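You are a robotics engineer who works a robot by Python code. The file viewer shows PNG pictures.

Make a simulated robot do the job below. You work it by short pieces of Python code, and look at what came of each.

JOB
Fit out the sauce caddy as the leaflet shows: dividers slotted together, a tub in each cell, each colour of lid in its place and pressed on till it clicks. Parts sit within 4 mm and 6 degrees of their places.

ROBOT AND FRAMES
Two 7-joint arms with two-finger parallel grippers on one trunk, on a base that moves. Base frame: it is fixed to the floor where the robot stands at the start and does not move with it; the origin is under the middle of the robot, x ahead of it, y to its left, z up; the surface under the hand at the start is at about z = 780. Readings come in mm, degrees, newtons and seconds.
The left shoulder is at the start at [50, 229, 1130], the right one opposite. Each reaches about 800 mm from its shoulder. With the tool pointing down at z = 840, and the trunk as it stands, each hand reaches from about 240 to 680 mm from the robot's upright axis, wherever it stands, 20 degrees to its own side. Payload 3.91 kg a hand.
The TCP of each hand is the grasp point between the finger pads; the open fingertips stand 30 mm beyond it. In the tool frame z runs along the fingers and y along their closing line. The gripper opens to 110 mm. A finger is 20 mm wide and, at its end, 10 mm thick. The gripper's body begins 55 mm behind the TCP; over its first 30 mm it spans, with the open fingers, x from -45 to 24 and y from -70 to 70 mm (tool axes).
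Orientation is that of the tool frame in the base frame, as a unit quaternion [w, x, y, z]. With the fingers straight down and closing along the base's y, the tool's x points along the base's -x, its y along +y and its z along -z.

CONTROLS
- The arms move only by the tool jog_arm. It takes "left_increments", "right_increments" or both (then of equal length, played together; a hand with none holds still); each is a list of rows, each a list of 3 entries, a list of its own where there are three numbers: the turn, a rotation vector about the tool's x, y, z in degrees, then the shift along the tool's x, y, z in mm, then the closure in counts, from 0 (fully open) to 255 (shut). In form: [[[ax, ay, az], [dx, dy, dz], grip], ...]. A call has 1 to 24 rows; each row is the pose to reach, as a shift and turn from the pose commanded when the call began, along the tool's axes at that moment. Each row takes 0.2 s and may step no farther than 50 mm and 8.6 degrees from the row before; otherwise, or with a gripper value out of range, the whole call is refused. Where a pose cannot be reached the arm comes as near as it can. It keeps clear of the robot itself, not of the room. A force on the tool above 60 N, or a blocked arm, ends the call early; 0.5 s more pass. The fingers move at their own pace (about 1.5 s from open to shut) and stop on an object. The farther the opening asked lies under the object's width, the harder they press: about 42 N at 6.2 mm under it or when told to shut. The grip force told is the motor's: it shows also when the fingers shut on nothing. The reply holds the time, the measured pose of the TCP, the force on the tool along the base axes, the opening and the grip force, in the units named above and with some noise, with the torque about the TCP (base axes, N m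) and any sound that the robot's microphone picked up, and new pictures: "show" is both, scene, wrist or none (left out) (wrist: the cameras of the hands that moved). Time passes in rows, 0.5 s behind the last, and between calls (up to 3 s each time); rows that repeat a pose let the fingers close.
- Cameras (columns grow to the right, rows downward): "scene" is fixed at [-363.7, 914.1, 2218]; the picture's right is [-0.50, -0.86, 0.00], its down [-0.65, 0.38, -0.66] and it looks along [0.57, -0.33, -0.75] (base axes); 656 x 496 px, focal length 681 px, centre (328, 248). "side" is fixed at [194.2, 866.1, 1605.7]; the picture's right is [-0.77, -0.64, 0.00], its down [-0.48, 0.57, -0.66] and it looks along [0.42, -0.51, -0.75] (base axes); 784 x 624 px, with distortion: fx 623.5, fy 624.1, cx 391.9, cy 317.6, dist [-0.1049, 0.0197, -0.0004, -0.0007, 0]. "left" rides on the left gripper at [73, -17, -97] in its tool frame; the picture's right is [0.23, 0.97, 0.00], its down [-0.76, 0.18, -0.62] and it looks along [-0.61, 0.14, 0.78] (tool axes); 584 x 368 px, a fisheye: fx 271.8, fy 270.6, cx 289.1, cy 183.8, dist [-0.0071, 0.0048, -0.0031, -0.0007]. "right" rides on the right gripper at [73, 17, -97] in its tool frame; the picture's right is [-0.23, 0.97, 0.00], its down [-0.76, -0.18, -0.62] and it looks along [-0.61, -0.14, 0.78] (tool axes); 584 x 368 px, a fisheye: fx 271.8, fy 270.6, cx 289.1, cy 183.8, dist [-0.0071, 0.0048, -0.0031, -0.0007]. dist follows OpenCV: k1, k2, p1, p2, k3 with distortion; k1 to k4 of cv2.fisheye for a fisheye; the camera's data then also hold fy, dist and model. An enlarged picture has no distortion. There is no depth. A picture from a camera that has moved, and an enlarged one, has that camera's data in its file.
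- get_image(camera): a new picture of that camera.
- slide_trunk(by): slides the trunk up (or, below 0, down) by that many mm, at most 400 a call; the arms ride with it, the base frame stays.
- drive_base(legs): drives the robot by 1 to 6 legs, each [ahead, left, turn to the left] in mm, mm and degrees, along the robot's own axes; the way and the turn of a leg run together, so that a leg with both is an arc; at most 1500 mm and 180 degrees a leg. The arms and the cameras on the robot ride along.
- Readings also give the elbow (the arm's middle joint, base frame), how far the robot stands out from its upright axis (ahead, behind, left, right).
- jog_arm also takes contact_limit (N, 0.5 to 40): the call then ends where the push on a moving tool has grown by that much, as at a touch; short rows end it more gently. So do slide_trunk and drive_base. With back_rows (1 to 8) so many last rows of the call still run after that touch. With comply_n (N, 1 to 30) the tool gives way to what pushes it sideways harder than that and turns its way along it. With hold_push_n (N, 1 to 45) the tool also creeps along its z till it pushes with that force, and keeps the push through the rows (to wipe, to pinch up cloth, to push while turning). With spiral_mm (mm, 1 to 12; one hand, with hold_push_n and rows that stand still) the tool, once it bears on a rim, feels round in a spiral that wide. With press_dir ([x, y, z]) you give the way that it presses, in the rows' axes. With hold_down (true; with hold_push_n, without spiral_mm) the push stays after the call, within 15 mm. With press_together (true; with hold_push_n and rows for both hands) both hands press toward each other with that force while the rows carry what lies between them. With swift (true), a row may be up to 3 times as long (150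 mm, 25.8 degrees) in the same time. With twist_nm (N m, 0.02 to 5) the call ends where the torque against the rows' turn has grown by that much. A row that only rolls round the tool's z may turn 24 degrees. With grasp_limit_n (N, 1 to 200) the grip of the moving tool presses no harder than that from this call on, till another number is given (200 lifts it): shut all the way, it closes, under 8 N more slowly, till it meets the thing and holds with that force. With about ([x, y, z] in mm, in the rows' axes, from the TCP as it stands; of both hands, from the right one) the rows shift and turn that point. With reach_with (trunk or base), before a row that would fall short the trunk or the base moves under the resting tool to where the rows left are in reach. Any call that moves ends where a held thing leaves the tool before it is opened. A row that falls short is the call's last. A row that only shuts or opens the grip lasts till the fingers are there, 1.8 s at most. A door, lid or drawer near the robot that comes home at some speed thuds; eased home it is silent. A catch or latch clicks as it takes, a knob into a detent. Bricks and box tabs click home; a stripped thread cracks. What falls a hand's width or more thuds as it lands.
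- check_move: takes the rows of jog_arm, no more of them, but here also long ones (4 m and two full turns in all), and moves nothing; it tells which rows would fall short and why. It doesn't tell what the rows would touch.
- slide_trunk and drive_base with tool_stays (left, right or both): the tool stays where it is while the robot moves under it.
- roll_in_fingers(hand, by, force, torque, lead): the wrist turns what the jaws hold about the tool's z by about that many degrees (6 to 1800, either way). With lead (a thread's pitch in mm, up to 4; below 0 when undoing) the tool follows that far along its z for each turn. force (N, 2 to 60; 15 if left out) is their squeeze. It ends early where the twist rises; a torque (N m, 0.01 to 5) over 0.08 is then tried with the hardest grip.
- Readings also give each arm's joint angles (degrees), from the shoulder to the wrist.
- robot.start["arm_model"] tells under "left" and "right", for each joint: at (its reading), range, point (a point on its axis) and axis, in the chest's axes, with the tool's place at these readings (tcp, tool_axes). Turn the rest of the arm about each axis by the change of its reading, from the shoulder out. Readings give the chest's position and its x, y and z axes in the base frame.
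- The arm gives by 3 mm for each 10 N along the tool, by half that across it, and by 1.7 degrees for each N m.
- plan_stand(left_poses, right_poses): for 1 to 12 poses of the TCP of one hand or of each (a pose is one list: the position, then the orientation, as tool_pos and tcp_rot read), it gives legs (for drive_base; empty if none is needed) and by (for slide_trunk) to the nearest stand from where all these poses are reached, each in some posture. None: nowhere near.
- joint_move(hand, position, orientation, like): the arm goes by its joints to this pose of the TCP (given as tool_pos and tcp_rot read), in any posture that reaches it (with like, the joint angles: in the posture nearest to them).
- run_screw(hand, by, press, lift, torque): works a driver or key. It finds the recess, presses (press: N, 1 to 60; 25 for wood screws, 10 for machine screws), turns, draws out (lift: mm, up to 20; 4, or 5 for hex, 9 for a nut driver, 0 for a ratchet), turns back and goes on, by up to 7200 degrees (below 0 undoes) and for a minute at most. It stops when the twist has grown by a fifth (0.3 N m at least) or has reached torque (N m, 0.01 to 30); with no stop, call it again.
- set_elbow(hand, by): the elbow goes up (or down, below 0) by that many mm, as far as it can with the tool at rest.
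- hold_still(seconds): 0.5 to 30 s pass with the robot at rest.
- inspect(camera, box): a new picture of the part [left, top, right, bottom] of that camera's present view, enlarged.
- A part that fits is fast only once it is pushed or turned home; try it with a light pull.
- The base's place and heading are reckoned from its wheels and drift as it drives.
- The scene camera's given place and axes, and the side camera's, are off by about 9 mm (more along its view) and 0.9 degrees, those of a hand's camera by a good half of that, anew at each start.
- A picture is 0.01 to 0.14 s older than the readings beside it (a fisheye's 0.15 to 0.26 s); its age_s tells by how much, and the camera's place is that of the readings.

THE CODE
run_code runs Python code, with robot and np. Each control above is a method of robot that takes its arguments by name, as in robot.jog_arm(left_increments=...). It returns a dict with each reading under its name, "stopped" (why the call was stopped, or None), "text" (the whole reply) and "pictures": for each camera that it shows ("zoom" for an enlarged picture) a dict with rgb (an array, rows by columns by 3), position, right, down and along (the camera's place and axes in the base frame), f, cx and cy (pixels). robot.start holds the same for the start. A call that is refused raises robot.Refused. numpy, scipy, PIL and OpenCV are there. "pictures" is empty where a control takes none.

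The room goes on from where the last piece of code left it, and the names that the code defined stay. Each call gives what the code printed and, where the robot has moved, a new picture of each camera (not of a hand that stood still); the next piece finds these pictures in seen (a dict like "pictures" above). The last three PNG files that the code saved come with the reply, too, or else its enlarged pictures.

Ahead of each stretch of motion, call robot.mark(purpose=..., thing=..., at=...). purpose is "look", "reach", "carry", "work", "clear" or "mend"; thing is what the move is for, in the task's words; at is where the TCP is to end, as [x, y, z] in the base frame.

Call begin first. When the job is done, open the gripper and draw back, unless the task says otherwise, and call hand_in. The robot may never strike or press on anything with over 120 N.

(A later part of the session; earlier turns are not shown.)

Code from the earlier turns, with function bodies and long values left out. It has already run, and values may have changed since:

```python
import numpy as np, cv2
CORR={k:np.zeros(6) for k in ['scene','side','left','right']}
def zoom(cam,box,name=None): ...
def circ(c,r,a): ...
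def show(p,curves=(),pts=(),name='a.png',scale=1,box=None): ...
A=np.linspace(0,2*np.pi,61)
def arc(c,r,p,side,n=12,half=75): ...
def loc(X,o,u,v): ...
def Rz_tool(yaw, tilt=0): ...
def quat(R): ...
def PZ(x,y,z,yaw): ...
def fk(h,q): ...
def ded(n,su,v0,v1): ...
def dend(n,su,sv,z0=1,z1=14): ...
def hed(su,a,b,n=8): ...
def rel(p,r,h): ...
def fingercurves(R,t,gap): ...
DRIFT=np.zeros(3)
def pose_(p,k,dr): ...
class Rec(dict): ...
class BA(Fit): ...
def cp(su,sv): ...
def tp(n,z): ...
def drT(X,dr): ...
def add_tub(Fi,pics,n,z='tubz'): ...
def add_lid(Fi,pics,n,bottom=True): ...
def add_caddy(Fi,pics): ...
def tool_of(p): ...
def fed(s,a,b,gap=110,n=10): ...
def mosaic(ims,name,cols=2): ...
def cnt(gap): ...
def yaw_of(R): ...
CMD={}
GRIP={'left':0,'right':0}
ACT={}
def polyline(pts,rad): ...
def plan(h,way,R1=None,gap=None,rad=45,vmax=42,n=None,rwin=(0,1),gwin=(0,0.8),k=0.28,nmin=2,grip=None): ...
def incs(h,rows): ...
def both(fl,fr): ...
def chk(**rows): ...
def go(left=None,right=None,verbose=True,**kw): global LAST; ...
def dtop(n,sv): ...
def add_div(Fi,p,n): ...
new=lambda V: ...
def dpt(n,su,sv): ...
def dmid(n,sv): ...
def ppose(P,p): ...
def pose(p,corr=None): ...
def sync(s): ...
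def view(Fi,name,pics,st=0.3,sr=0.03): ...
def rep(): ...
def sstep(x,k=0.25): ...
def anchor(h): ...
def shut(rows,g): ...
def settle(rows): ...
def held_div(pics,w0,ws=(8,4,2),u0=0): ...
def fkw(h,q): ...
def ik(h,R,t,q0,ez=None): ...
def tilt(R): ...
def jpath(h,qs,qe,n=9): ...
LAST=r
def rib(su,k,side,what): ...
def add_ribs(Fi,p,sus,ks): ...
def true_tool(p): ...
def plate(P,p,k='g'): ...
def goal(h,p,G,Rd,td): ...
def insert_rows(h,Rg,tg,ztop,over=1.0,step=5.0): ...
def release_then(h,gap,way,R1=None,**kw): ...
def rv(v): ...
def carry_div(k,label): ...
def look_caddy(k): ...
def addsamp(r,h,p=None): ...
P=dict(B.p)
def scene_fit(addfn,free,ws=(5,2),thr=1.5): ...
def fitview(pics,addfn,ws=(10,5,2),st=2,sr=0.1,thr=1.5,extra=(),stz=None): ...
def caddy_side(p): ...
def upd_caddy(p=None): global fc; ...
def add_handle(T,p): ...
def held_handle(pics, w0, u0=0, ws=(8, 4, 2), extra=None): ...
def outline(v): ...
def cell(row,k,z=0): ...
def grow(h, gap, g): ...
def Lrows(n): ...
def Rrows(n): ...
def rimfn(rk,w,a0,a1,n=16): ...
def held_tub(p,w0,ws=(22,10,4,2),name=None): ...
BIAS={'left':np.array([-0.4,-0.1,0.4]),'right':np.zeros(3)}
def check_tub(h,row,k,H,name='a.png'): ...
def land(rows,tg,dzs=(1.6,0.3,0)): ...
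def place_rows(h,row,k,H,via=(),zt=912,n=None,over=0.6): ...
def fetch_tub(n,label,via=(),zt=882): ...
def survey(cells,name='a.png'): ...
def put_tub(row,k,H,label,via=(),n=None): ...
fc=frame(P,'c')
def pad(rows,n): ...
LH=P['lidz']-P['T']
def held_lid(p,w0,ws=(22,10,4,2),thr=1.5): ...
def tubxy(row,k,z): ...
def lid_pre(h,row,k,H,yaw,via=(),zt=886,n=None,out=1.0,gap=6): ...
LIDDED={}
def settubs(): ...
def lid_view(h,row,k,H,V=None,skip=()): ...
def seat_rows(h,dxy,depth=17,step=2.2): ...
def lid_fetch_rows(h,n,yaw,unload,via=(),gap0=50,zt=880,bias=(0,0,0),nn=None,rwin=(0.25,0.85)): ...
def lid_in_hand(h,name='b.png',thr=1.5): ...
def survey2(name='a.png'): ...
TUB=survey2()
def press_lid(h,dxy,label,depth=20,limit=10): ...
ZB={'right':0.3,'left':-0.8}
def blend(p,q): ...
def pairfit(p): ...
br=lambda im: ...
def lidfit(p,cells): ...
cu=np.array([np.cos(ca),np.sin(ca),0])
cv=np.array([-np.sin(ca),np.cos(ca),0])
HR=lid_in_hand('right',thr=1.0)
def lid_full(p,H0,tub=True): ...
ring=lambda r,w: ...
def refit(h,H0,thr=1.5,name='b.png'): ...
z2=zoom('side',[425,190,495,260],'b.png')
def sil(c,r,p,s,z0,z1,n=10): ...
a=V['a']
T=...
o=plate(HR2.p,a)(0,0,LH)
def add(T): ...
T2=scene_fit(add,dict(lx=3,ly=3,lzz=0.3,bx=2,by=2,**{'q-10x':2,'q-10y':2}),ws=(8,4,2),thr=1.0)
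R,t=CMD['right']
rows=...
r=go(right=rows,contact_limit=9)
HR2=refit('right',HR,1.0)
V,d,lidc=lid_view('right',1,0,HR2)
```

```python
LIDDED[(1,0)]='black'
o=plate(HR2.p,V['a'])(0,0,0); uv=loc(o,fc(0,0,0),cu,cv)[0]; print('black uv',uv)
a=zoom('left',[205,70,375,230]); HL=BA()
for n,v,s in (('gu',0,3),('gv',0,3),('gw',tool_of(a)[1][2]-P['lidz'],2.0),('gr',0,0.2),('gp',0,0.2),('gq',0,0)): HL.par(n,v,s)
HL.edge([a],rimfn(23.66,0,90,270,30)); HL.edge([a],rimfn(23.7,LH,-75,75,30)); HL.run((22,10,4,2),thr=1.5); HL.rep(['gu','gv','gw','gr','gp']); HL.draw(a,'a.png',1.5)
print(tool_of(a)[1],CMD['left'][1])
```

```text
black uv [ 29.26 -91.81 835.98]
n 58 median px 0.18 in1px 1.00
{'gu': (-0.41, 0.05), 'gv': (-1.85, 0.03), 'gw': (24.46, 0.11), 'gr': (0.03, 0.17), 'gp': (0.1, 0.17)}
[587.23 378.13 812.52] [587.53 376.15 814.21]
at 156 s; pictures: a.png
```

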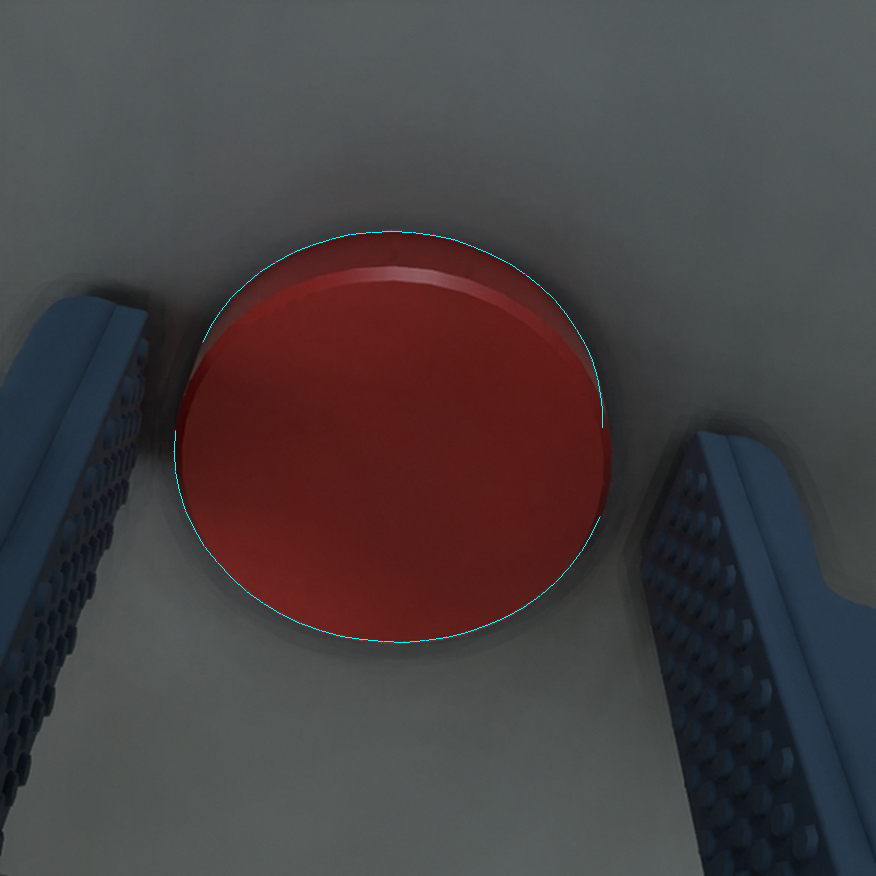

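```python
R,t=CMD['right']; d=(28.5-uv[0])*cu+(-85.9-uv[1])*cv
rr=[(R,t+[0,0,1.5],255),(R,t+0.3*d+[0,0,2.5],255),(R,t+0.8*d+[0,0,2.5],255),(R,t+d+[0,0,1.6],255),(R,t+d+[0,0,0.3],255),(R,t+d+[0,0,0.3],255)]
Rl,tl=CMD['left']; dl=Rl@np.array([HL.p['gu'],HL.p['gv'],HL.p['gw']-26.4]); g=GRIP['left']
rl=[(Rl,tl+0.5*dl,g),(Rl,tl+dl,g),(Rl,tl+dl,g),(Rl,tl+dl,g+10),(Rl,tl+dl,g+20),(Rl,tl+dl,255)]
robot.mark(purpose='mend',thing='far right tub with its black lid, to the middle of its cell (left hand grips the red lid)',at=[float(v) for v in rr[-1][1]])
r=go(left=rl,right=rr)
HR2=refit('right',HR2,1.0)
V,d_,lidc=lid_view('right',1,0,HR2)
o=plate(HR2.p,V['a'])(0,0,0); uv=loc(o,fc(0,0,0),cu,cv)[0]; print('black uv',uv)
HL=lid_in_hand('left','c.png')
```

```text
left t 157.7 n 6 pos [587.72 374.6  815.14] err [-0.27  0.29 -1.01] roterr [-0.2  -0.32  0.24] F [-0.1, 0.2, -0.7] M [-0.03, 0.0, -0.02] gap 46.0 42.0 q [78, 33, -100, 110, 74, -78, 65]
right t 157.7 n 6 pos [688.91  90.9  859.76] err [-0.07 -0.2  -0.53] roterr [ 0.01 -0.35  0.15] F [-0.2, 0.1, -0.2] M [-0.01, -0.01, -0.01] gap 46.1 42.0 q [74, 51, -86, 114, -103, 86, -58]
STOP: None | ["left joints allow a turn about the tool's z of: [240.0, -110.0]", "right joints allow a turn about the tool's z of: [230.0, -110.0]"]
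n 40 median px 0.15 in1px 0.97
{'gu': (0.13, 0.08), 'gv': (-0.02, 0.06), 'gw': (24.18, 0.24), 'gr': (0.26, 0.25), 'gp': (1.31, 0.43)}
n 122 median px 0.29 in1px 0.89
view [-1.18  0.89  1.09  0.02 -0.08 -0.01] sd [0.17 0.14 0.09]
lid bottom - rim [-1.25  4.41 -5.36] | true-cmd [-1.12  0.71  0.6 ] | read-cmd [-0.07 -0.2  -0.53] tilt [ 0.18 -0.68  0.  ]
black uv [ 28.44 -86.38 836.71]
n 40 median px 0.21 in1px 1.00
{'gu': (-0.18, 0.07), 'gv': (-0.0, 0.05), 'gw': (26.65, 0.17), 'gr': (-0.08, 0.24), 'gp': (0.12, 0.29)}
at 158 s; pictures: scene, right, left, side, b.png, a.png, c.png
```

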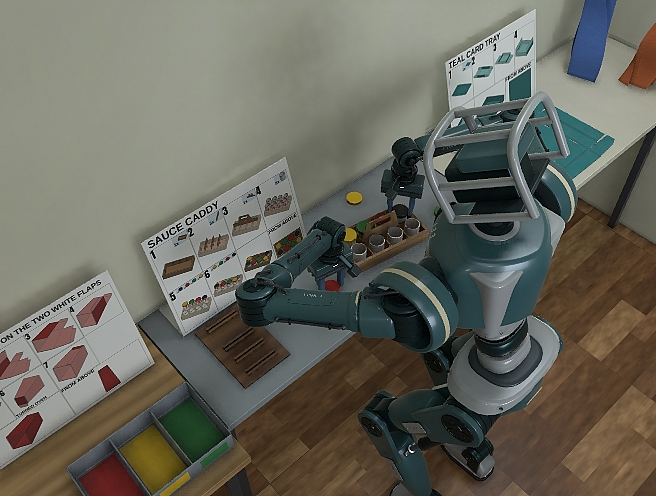

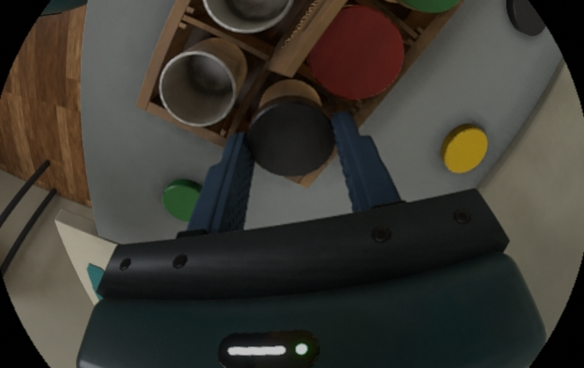

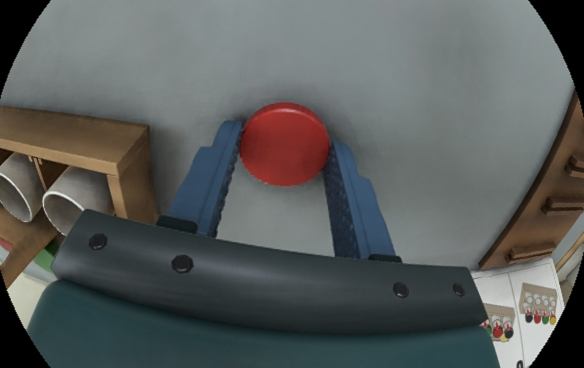

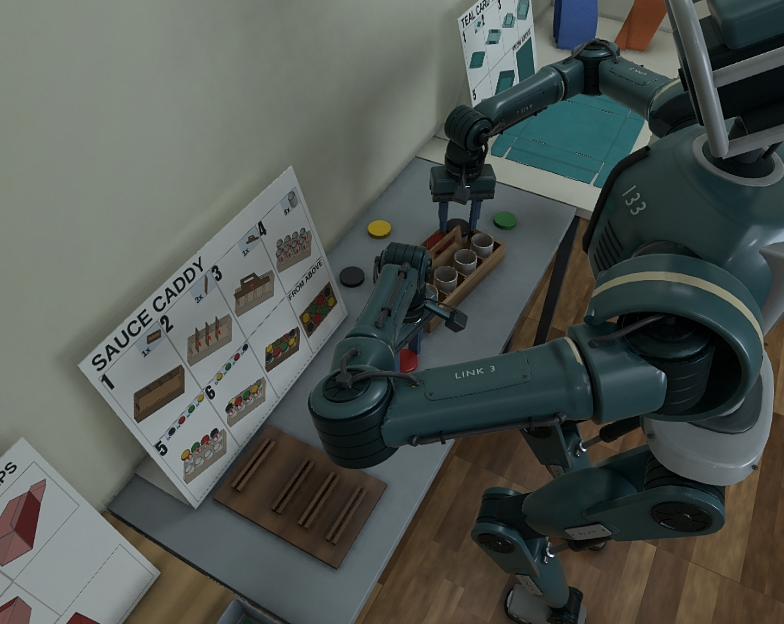

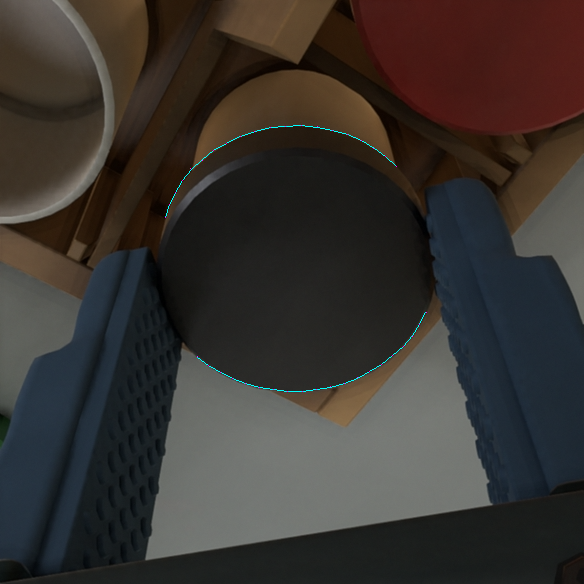

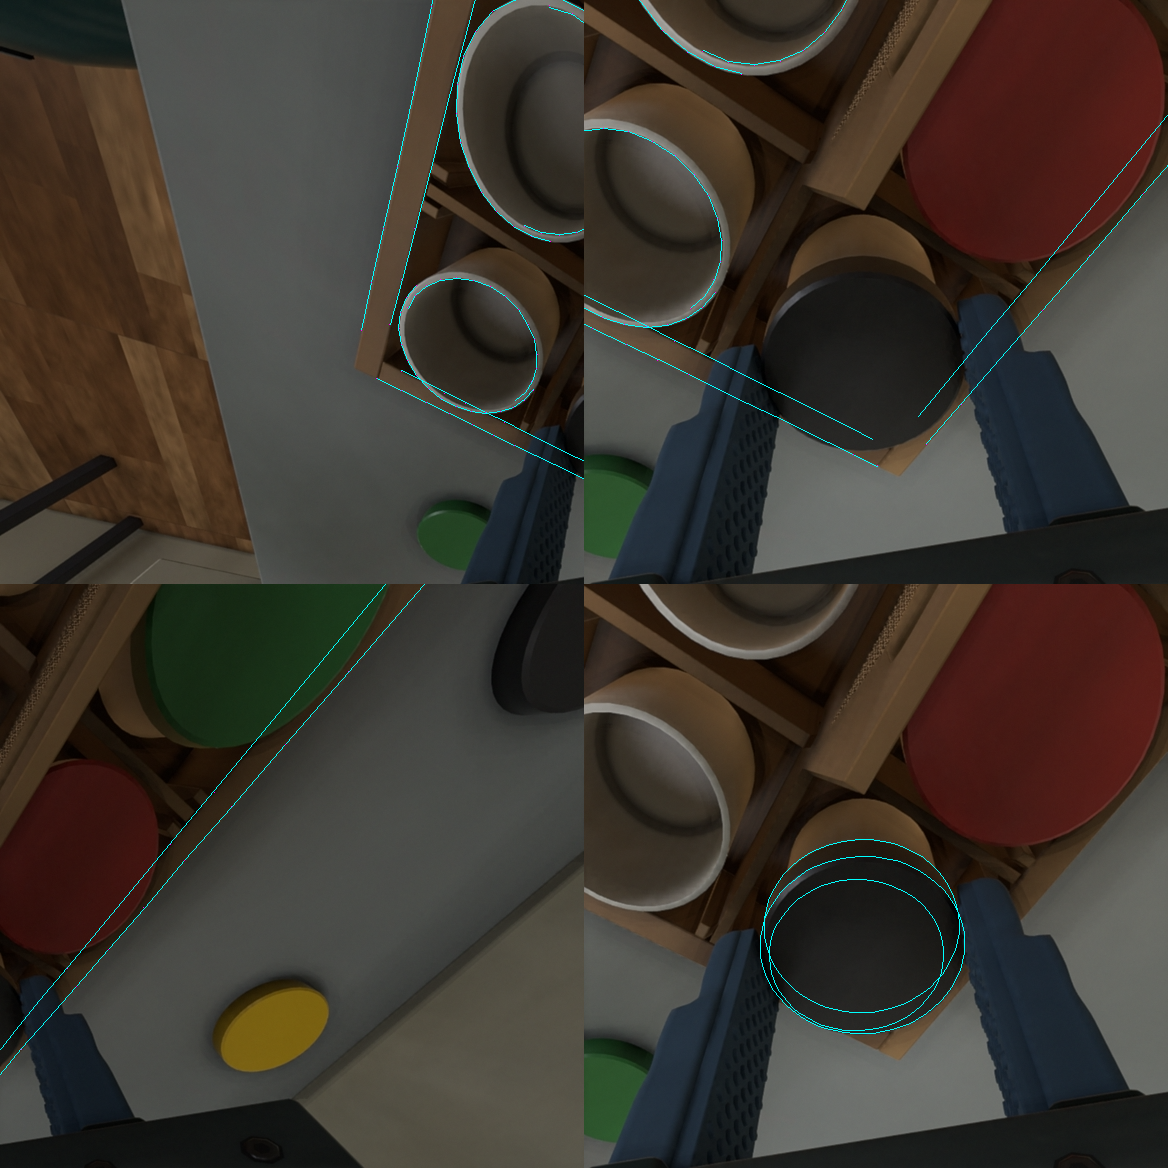

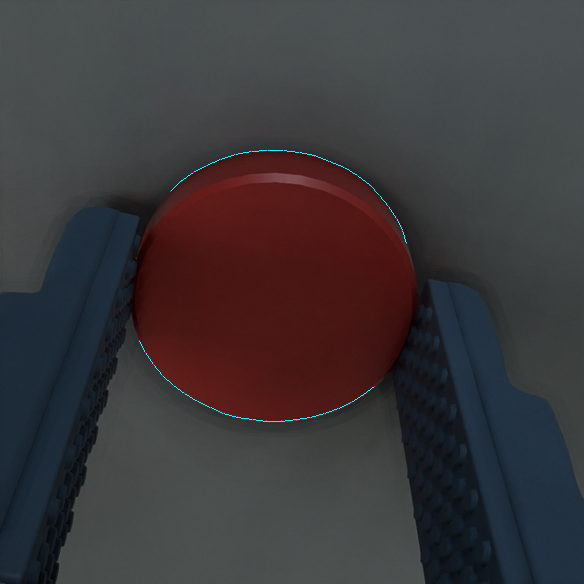

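```python
TUB[(1,0)]=(28.44,-86.4)
def near_survey(cells,box=(405,205,515,315),name='a.png'):
    p=zoom('side',box); settubs()
    def add(T):
        for c in cells: add_tub(T,[p],f'q{c[0]}{c[1]}','rim')
    T=scene_fit(add,{f'q{a}{b}{c}':2 for a,b in cells for c in 'xy'},ws=(6,3,1.5),thr=2.5); out={}
    for a,b in cells:
        u,v,_=loc(np.array([T.p[f'q{a}{b}x'],T.p[f'q{a}{b}y'],0]),fc(0,0,0),cu,cv)[0]; out[(a,b)]=(u,v)
        print((a,b),'du %.2f dv %.2f'%(u-a*28.5,v-[-85.7,-28.6,28.6,85.7][b]),'change',np.array([u,v])-TUB[(a,b)],'sd',T.sd[f'q{a}{b}x'],T.sd[f'q{a}{b}y'])
    T.draw(p,name,1.4); return out
ns=near_survey([(-1,0),(-1,1),(-1,2)])
```

```text
n 90 median px 0.24 in1px 1.00
(-1, 0) du -0.74 dv -1.15 change [-0.24 -0.36] sd 0.07437644003169838 0.08508535312738609
(-1, 1) du -1.62 dv -1.33 change [-0.12 -0.39] sd 0.07233878663885013 0.0820355791355561
(-1, 2) du 0.55 dv 0.52 change [ 0.02 -0.4 ] sd 0.06980061290652351 0.07740357830375144
at 158 s; pictures: a.png
```

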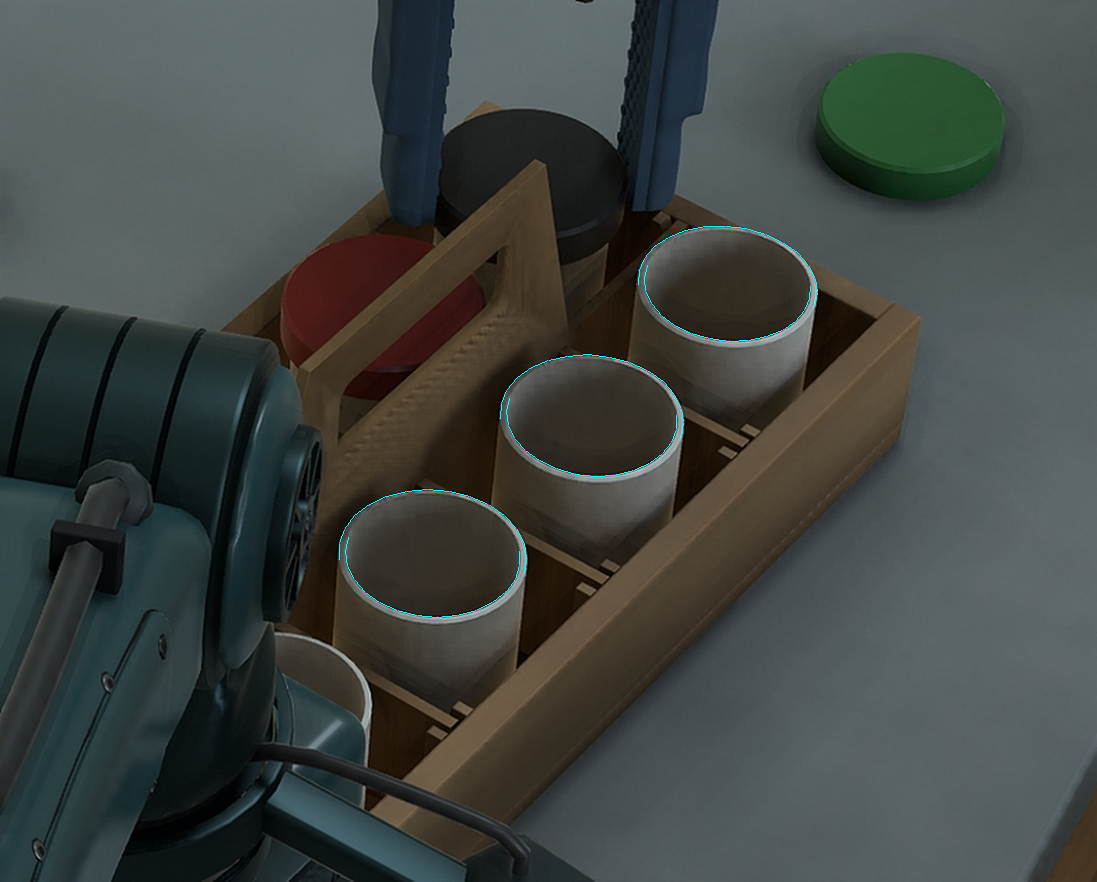

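```python
for c in ns: TUB[c]=tuple(np.array(ns[c])+[0.03,0.15])
TUB[(-1,3)]=tuple(np.array(TUB[(-1,3)])+[0,-0.23])
BIAS['left']=np.array([-0.6,1.2,-0.6])
rr,tgr=lid_fetch_rows('right','g2',P['ca'],-0.7,gap0=51.3,zt=884,bias=BIAS['right']-np.array([0,0,2.3]))
rr=rr[:-1]
rl,tgl=lid_pre('left',-1,2,HL,0,n=len(rr)-3,out=0.3)
rl=[(CMD['left'][0],CMD['left'][1],255)]*2+rl
n=max(len(rl),len(rr)); rl=pad(rl,n); rr=pad(rr,n)
for x,y in zip(rl,rr): print(np.round(x[1],1),round(yaw_of(x[0]),1),x[2],'|',np.round(y[1],1),round(yaw_of(y[0]),1),y[2])
c=chk(left=rl,right=rr); assert 'every row' in c['text']
```

```text
[588.  374.3 816.1] 1.1 255 | [689.   91.1 859.6] -44.0 255
[588.  374.3 816.1] 1.1 255 | [689.   91.1 859.6] -44.0 136
[588.  374.3 817.5] 1.1 255 | [689.   91.1 862.6] -44.0 136
[588.  374.3 826. ] 1.1 255 | [689.   91.1 863.8] -44.0 136
[588.  374.2 845.1] 1.1 255 | [689.   91.1 871.6] -44.0 136
[589.9 366.5 870.9] 1.1 255 | [687.   82.7 883. ] -44.0 136
[595.9 342.1 885.1] 1.1 255 | [681.6  60.3 880.5] -41.6 136
[603.  313.3 886. ] 1.1 255 | [676.   36.9 877.8] -34.0 131
[610.1 284.5 886. ] 1.1 255 | [670.4  13.4 875.1] -26.2 124
[617.3 255.7 886. ] 1.1 255 | [664.8 -10.  872.2] -18.4 117
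[623.8 229.1 885.9] 1.1 255 | [659.9 -30.6 861.3] -10.6 116
[628.3 211.  882.6] 1.1 255 | [657.9 -38.9 840.2] -2.8 116
[629.7 205.5 876.7] 1.1 255 | [657.8 -39.2 823.4] 0.9 116
[629.7 205.4 875.3] 1.1 255 | [657.8 -39.2 815.6] 1.0 116
[629.7 205.4 875.3] 1.1 255 | [657.8 -39.2 814.4] 1.0 116
every row is in reach
at 158 s; pictures: scene, side
```

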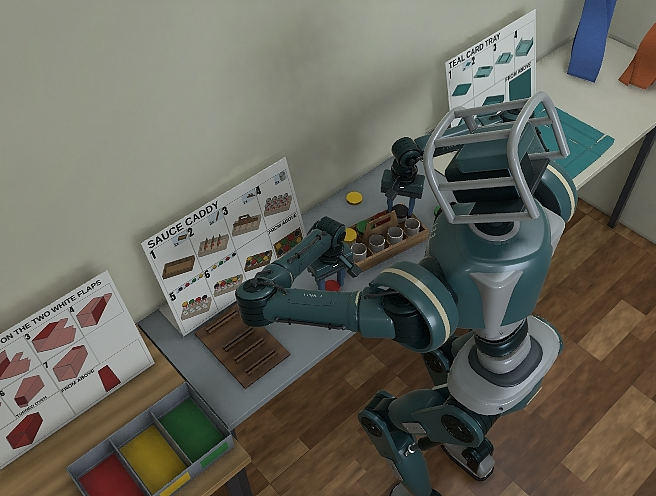

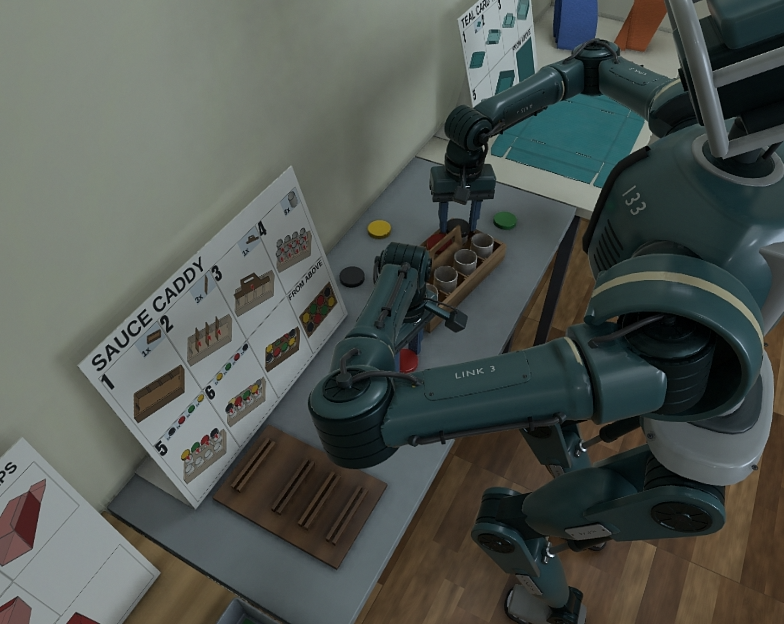

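```python
robot.mark(purpose='carry',thing='red lid to its near-row tub (right hand lets go and reaches for the green lid)',at=[float(v) for v in tgl])
r=go(left=rl,right=rr)
HL=refit('left',HL)
V,d_,lidc=lid_view('left',-1,2,HL)
```

```text
left t 161.2 n 15 pos [629.22 208.17 874.11] err [-0.46  2.82 -1.21] roterr [-0.18 -0.21  0.28] F [-0.1, -0.2, -0.5] M [-0.02, -0.01, 0.02] gap 46.0 42.2 q [82, 3, -94, 91, 82, -85, 75]
right t 161.2 n 15 pos [658.48 -39.08 814.57] err [0.67 0.15 0.16] roterr [ 0.14  0.06 -0.06] F [0.2, 0.7, -0.4] M [0.03, -0.01, -0.02] gap 59.0 0.1 q [66, 75, -90, 121, -108, 74, -117]
STOP: None | ["left joints allow a turn about the tool's z of: [240.0, -100.0]", "right joints allow a turn about the tool's z of: [290.0, -50.0]"]
n 39 median px 0.14 in1px 1.00
{'gu': (-0.09, 0.08), 'gv': (-0.01, 0.06), 'gw': (26.33, 0.23), 'gr': (-0.11, 0.24), 'gp': (0.53, 0.42)}
n 209 median px 0.27 in1px 0.94
view [ 0.24 -1.28 -0.17  0.19 -0.02  0.02] sd [0.16 0.12 0.1 ]
lid bottom - rim [-0.09  0.7   5.61] | true-cmd [-0.2   1.87 -1.31] | read-cmd [-0.46  2.82 -1.21] tilt [ 0.06  0.02 -0.  ]
at 161 s; pictures: scene, right, left, side, b.png, a.png
```

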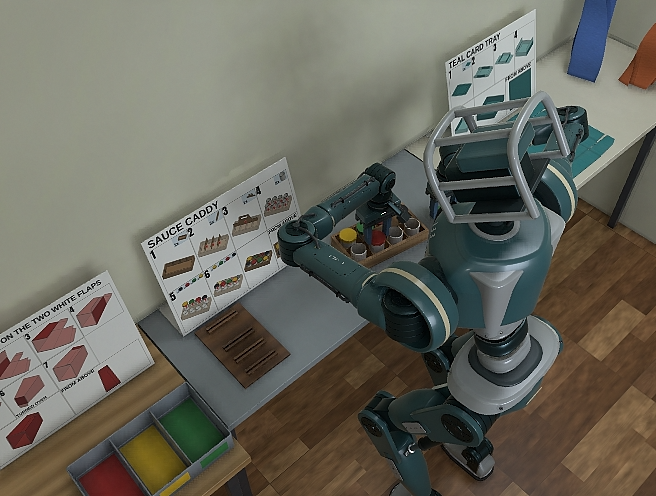

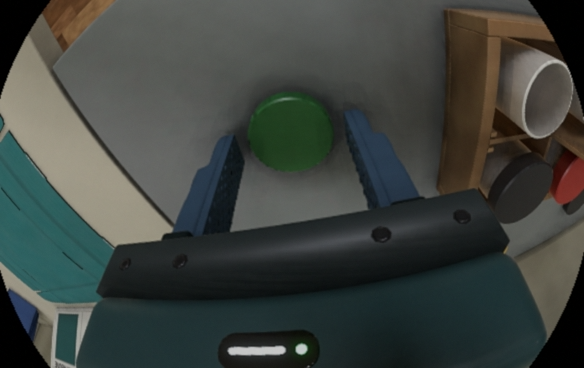

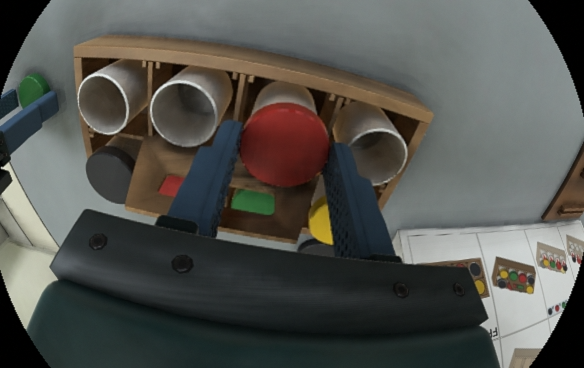

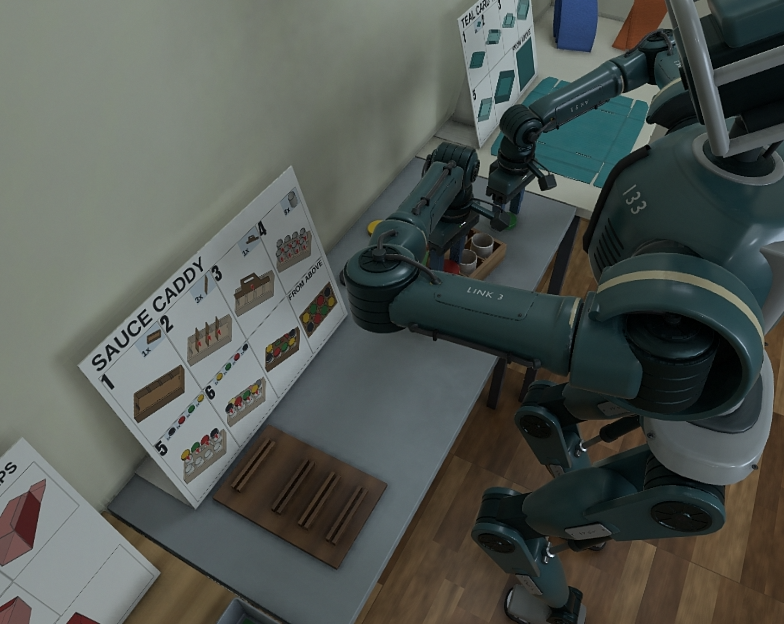

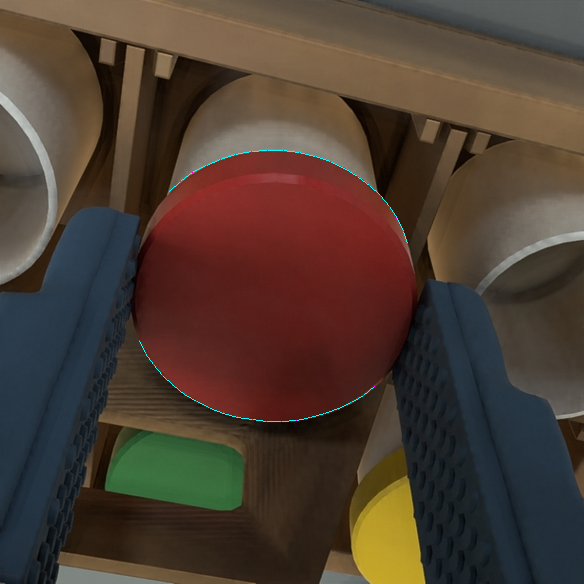

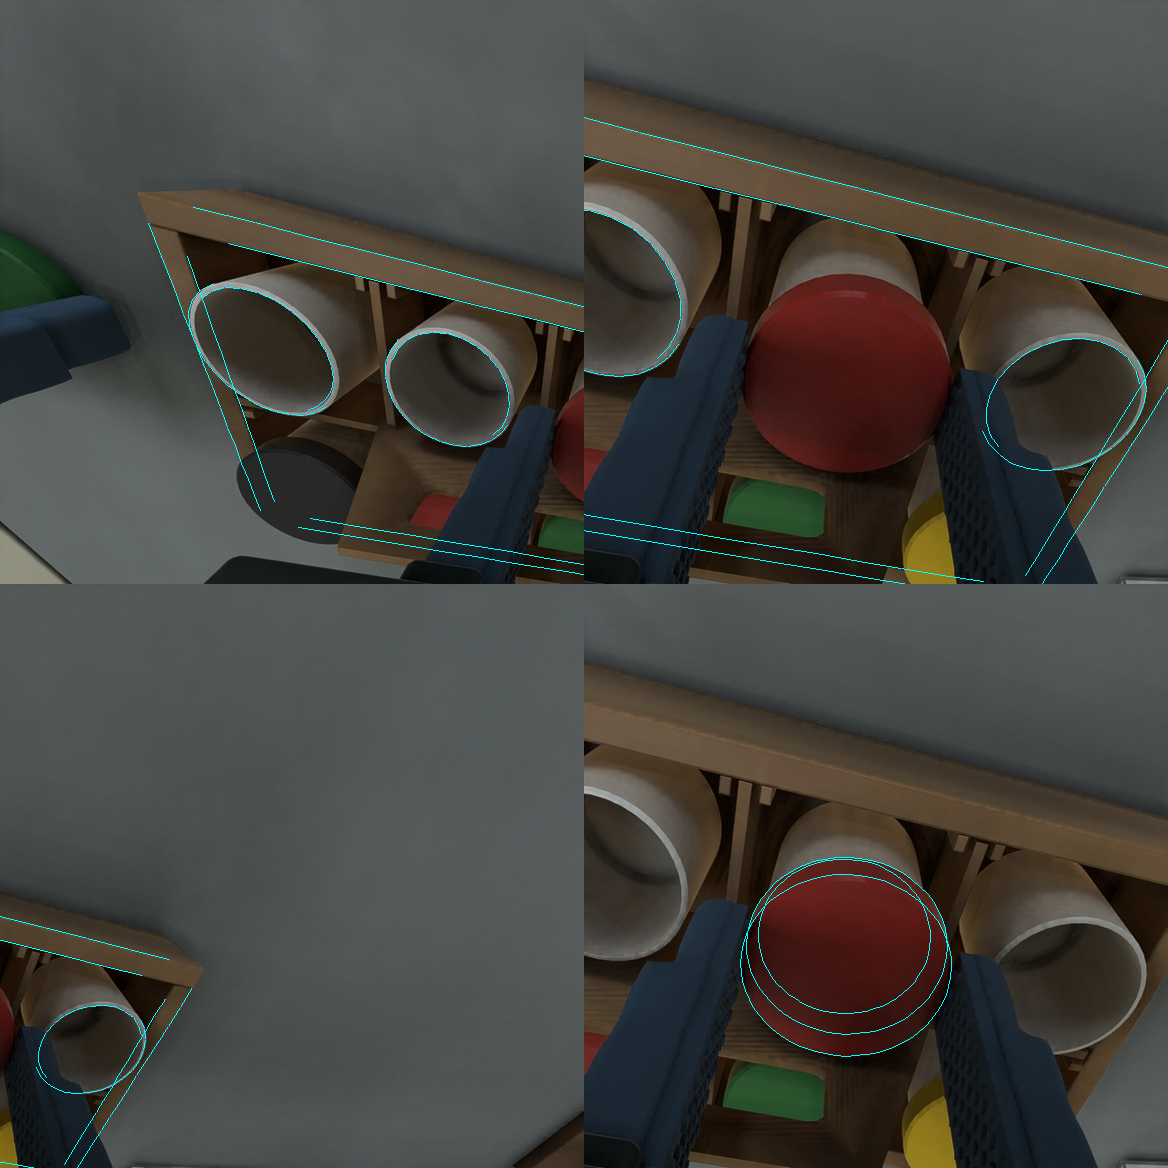

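```python
def foot_check(h,row,k,H,V,nb,half=(-80,80),gapdeg=None,thr=1.2):
    a=V['a']; settubs(); n=f'q{row}{k}'
    def add(T):
        pics=[V[q] for q in 'abc']; add_caddy(T,pics)
        for c in TUB:
            if c not in LIDDED and c!=(row,k): add_tub(T,pics,f'q{c[0]}{c[1]}','rim')
        def f(P,p,s):
            X,X2=arc([P['bx'],P['by'],785.0],20.92,p,'near',40,75); m=np.abs(np.linspace(-75,75,40))>(gapdeg or 0); return X[m],X2[m]
        T.edge([a],lambda P,p:f(P,p,1))
        for i,c in enumerate(nb):
            T.edge([a],lambda P,p,i=i:tuple(x[np.abs(np.linspace(-70,70,30))>=0] for x in arc([P[f'n{i}x'],P[f'n{i}y'],785],20.92,p,'near',30,70)))
    ex=[('bx',P[n+'x'],3),('by',P[n+'y'],3)]
    for i,c in enumerate(nb): ex+=[(f'n{i}x',P[f'q{c[0]}{c[1]}x'],3),(f'n{i}y',P[f'q{c[0]}{c[1]}y'],3)]
    T=fitview([V[q] for q in 'abc'],add,ws=(6,3,2),thr=thr,extra=ex); b=np.array([T.p['bx'],T.p['by']])
    print('foot - surveyed',b-[P[n+'x'],P[n+'y']],'sd',T.sd['bx'],T.sd['by'])
    for i,c in enumerate(nb): print(' neighbour',c,np.array([T.p[f'n{i}x']-P[f'q{c[0]}{c[1]}x'],T.p[f'n{i}y']-P[f'q{c[0]}{c[1]}y']]))
    o=plate(H.p,a)(0,0,LH); print('lid - foot',o[:2]-b); T.draw(a,'a.png',1.6); return o[:2]-b
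e=foot_check('left',-1,2,HL,V,[(-1,1),(-1,3)],gapdeg=15)
```

```text
n 285 median px 0.28 in1px 0.90
view [ 0.16 -1.29 -0.21  0.19 -0.05  0.02] sd [0.16 0.12 0.1 ]
foot - surveyed [0.91 0.26] sd 0.08859301625562618 0.06738856743548798
 neighbour (-1, 1) [ 1.29 -0.44]
 neighbour (-1, 3) [ 2.13 -1.35]
lid - foot [-1.    0.44]
at 161 s; pictures: a.png
```

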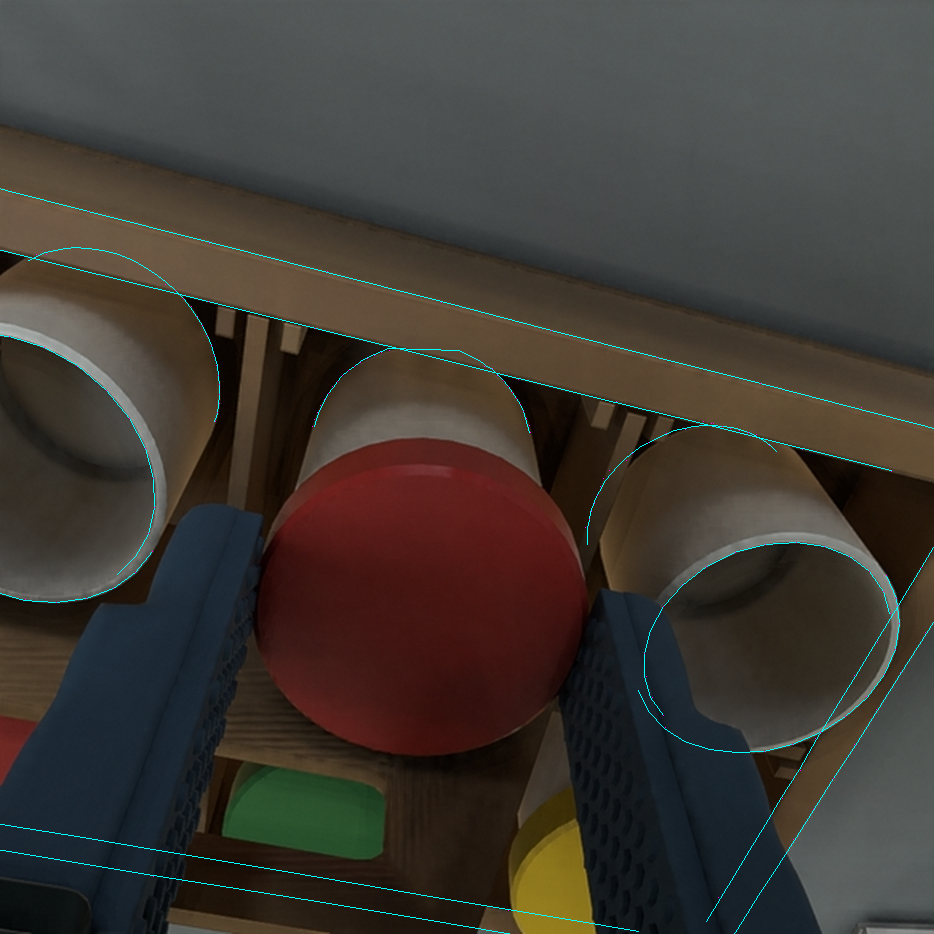

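```python
r=press_lid('left',(0.15,-0.6),'red lid on its near-row tub',depth=19,limit=8)
print([l for l in r['text'].split('\n') if 'heard' in l])
HL2=refit('left',HL)
V,d_,lidc=lid_view('left',-1,2,HL2)
def lidpose(H,V):
    pl=plate(H.p,V['a']); o=pl(0,0,0); ax=pl(0,0,1)-o; uv=loc(o,fc(0,0,0),cu,cv)[0]
    print('lid uvz',uv,'axis',np.round(ax,3).tolist(),'tilt %.1f'%np.degrees(np.arccos(-ax[2]))); return uv
uv=lidpose(HL2,V)
```

```text
left t 163.7 n 9 pos [629.48 206.33 862.08] err [-0.36  1.58  4.56] roterr [-0.08 -0.24  0.27] F [-1.1, 0.8, 1.0] M [-0.02, 0.02, 0.01] gap 46.0 41.8 q [81, 3, -95, 91, 81, -84, 75]
STOP: stopped in row 9 (left hand): the force on the tool changed by as much as was asked; the commanded pose now lies on the row's line, as far along as the tool got | ["left joints allow a turn about the tool's z of: [240.0, -100.0]", 'heard: snap', "stopped in row 9 (left hand): the force on the tool changed by as much as was asked; the commanded pose now lies on the row's line, as far along as the tool got"]
['heard: snap']
n 39 median px 0.14 in1px 0.97
{'gu': (-0.13, 0.08), 'gv': (-0.0, 0.06), 'gw': (26.43, 0.23), 'gr': (-0.15, 0.24), 'gp': (0.34, 0.42)}
n 192 median px 0.27 in1px 0.92
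view [-0.71 -0.16  0.22  0.08 -0.07  0.02] sd [0.13 0.12 0.09]
lid bottom - rim [-0.57 -0.18 -6.09] | true-cmd [-0.96  1.57  1.13] | read-cmd [-0.36  1.58  0.8 ] tilt [ 0.05 -0.06  0.  ]
lid uvz [-28.45  29.06 835.99] axis [-0.005, 0.003, -1.0] tilt 0.3
at 164 s; pictures: scene, left, side, b.png, a.png
```

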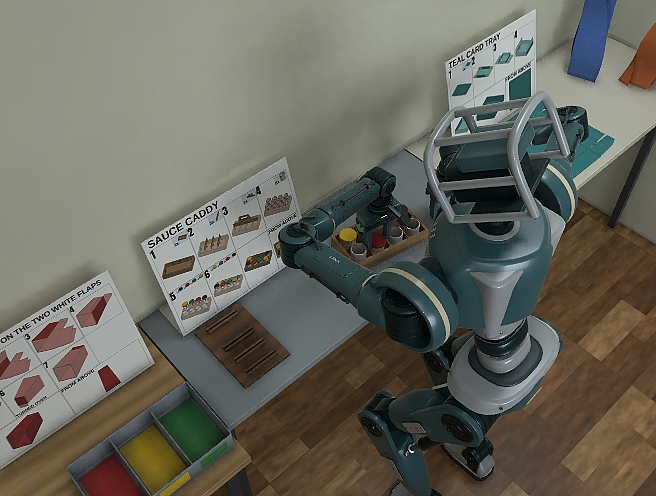

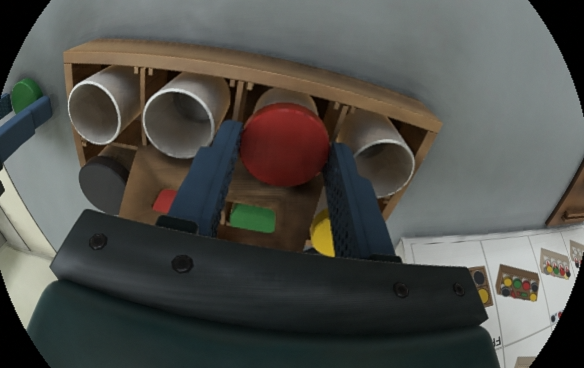

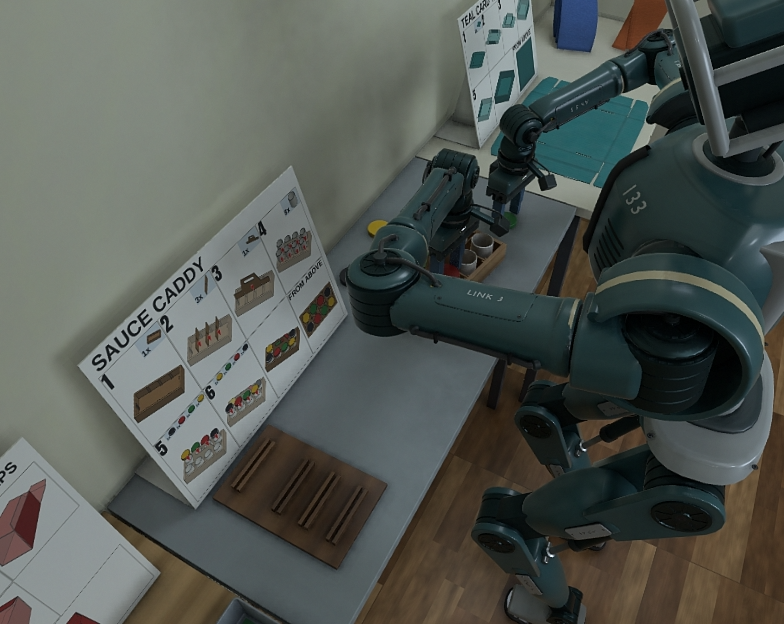

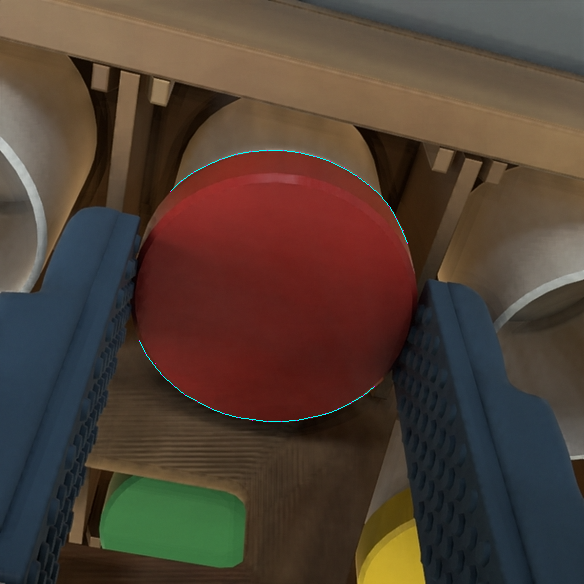

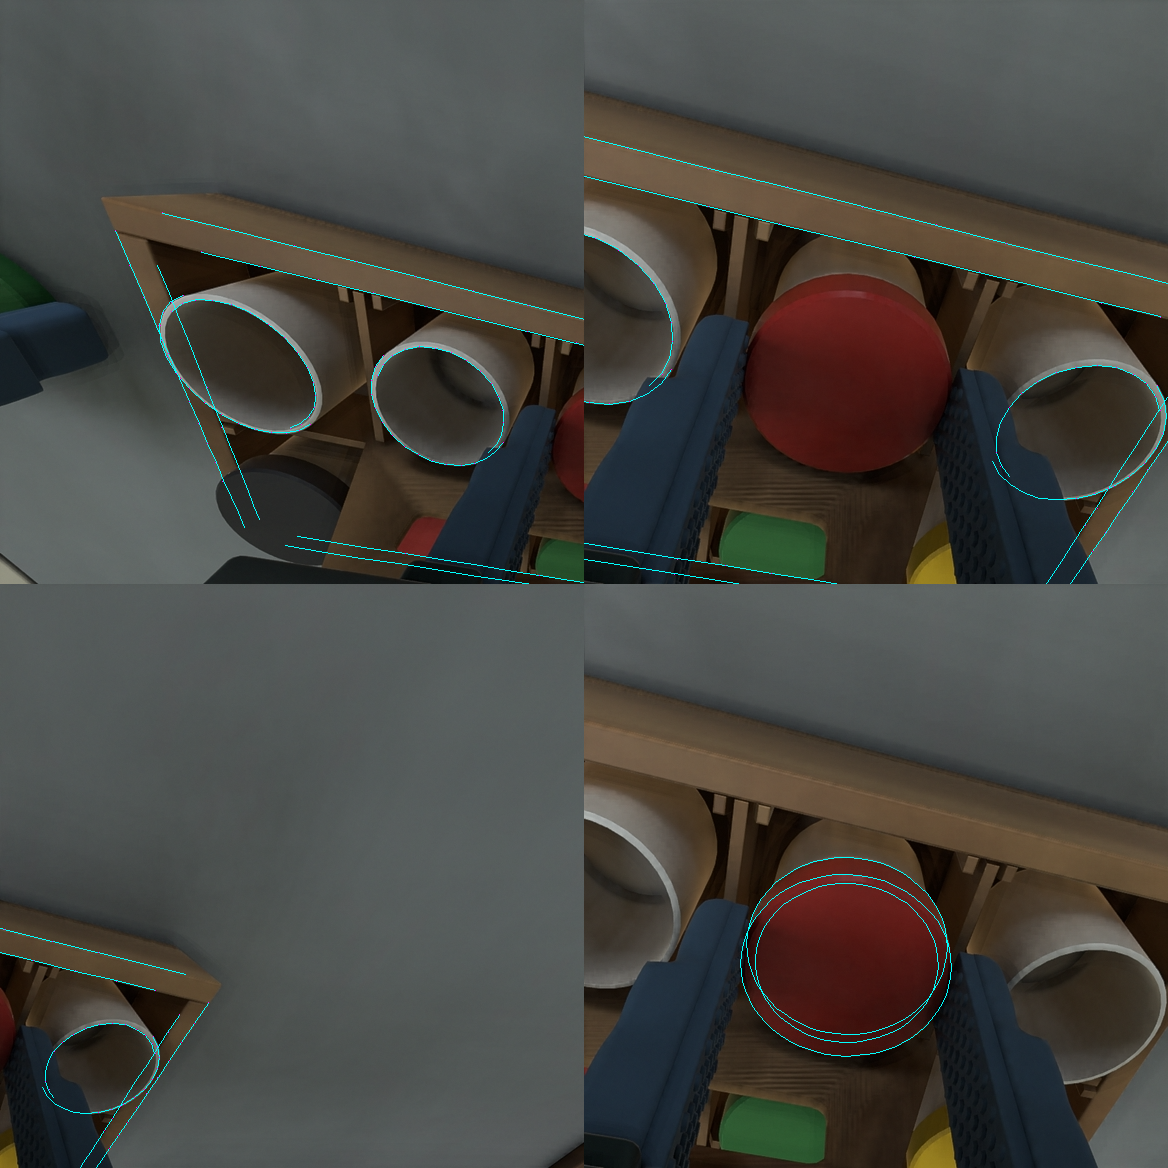

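```python
LIDDED[(-1,2)]='red'; TUB[(-1,2)]=(uv[0],uv[1])
def lid_between(h,thr=1.5,name='a.png'):
    a=zoom(h,[205,70,375,230]); H=BA()
    for n,v,s in (('gu',0,3),('gv',0,3),('gw',tool_of(a)[1][2]-P['lidz'],2.0),('gr',0,0.2),('gp',0,0.2),('gq',0,0)): H.par(n,v,s)
    H.edge([a],rimfn(23.66,0,90,270,30)); H.edge([a],rimfn(23.7,LH,-75,75,30)); H.run((22,10,4,2),thr=thr); H.rep(['gu','gv','gw','gr','gp']); H.draw(a,name,1); return H
HG=lid_between('right')
E=np.linspace([732,358,779],[812,371,1068],30)
ps=zoom('scene',[230,140,400,310]); pd=zoom('side',[230,140,440,350])
k1=np.array([P['k1x'],P['k1y'],P['lidz']]); y1=np.array([P['y1x'],P['y1y'],P['lidz']]); print(k1,y1)
mosaic([show(ps,[E,circ(k1,23.7,A),circ(y1,23.7,A)]),show(pd,[E,circ(k1,23.7,A),circ(y1,23.7,A)])],'b.png')
print([l for l in LAST['text'].split('\n') if 'elbow' in l or 'chest' in l])
```

```text
n 58 median px 0.37 in1px 0.76
{'gu': (0.07, 0.06), 'gv': (0.22, 0.04), 'gw': (27.28, 0.14), 'gr': (-0.09, 0.19), 'gp': (0.08, 0.18)}
[788.13 284.4  788.11] [837.08 149.45 788.11]
['left_elbow: [524.0, 486.7, 1084.6]', 'right_elbow: [517.8, -287.6, 1096.6]', 'chest position: [240.7, 178.5, 1135.7]', 'chest axes: [[0.9651, 0.2621, 0.0001], [-0.2621, 0.9651, 0.0], [-0.0001, 0.0, 1.0]]']
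at 164 s; pictures: a.png, b.png
```

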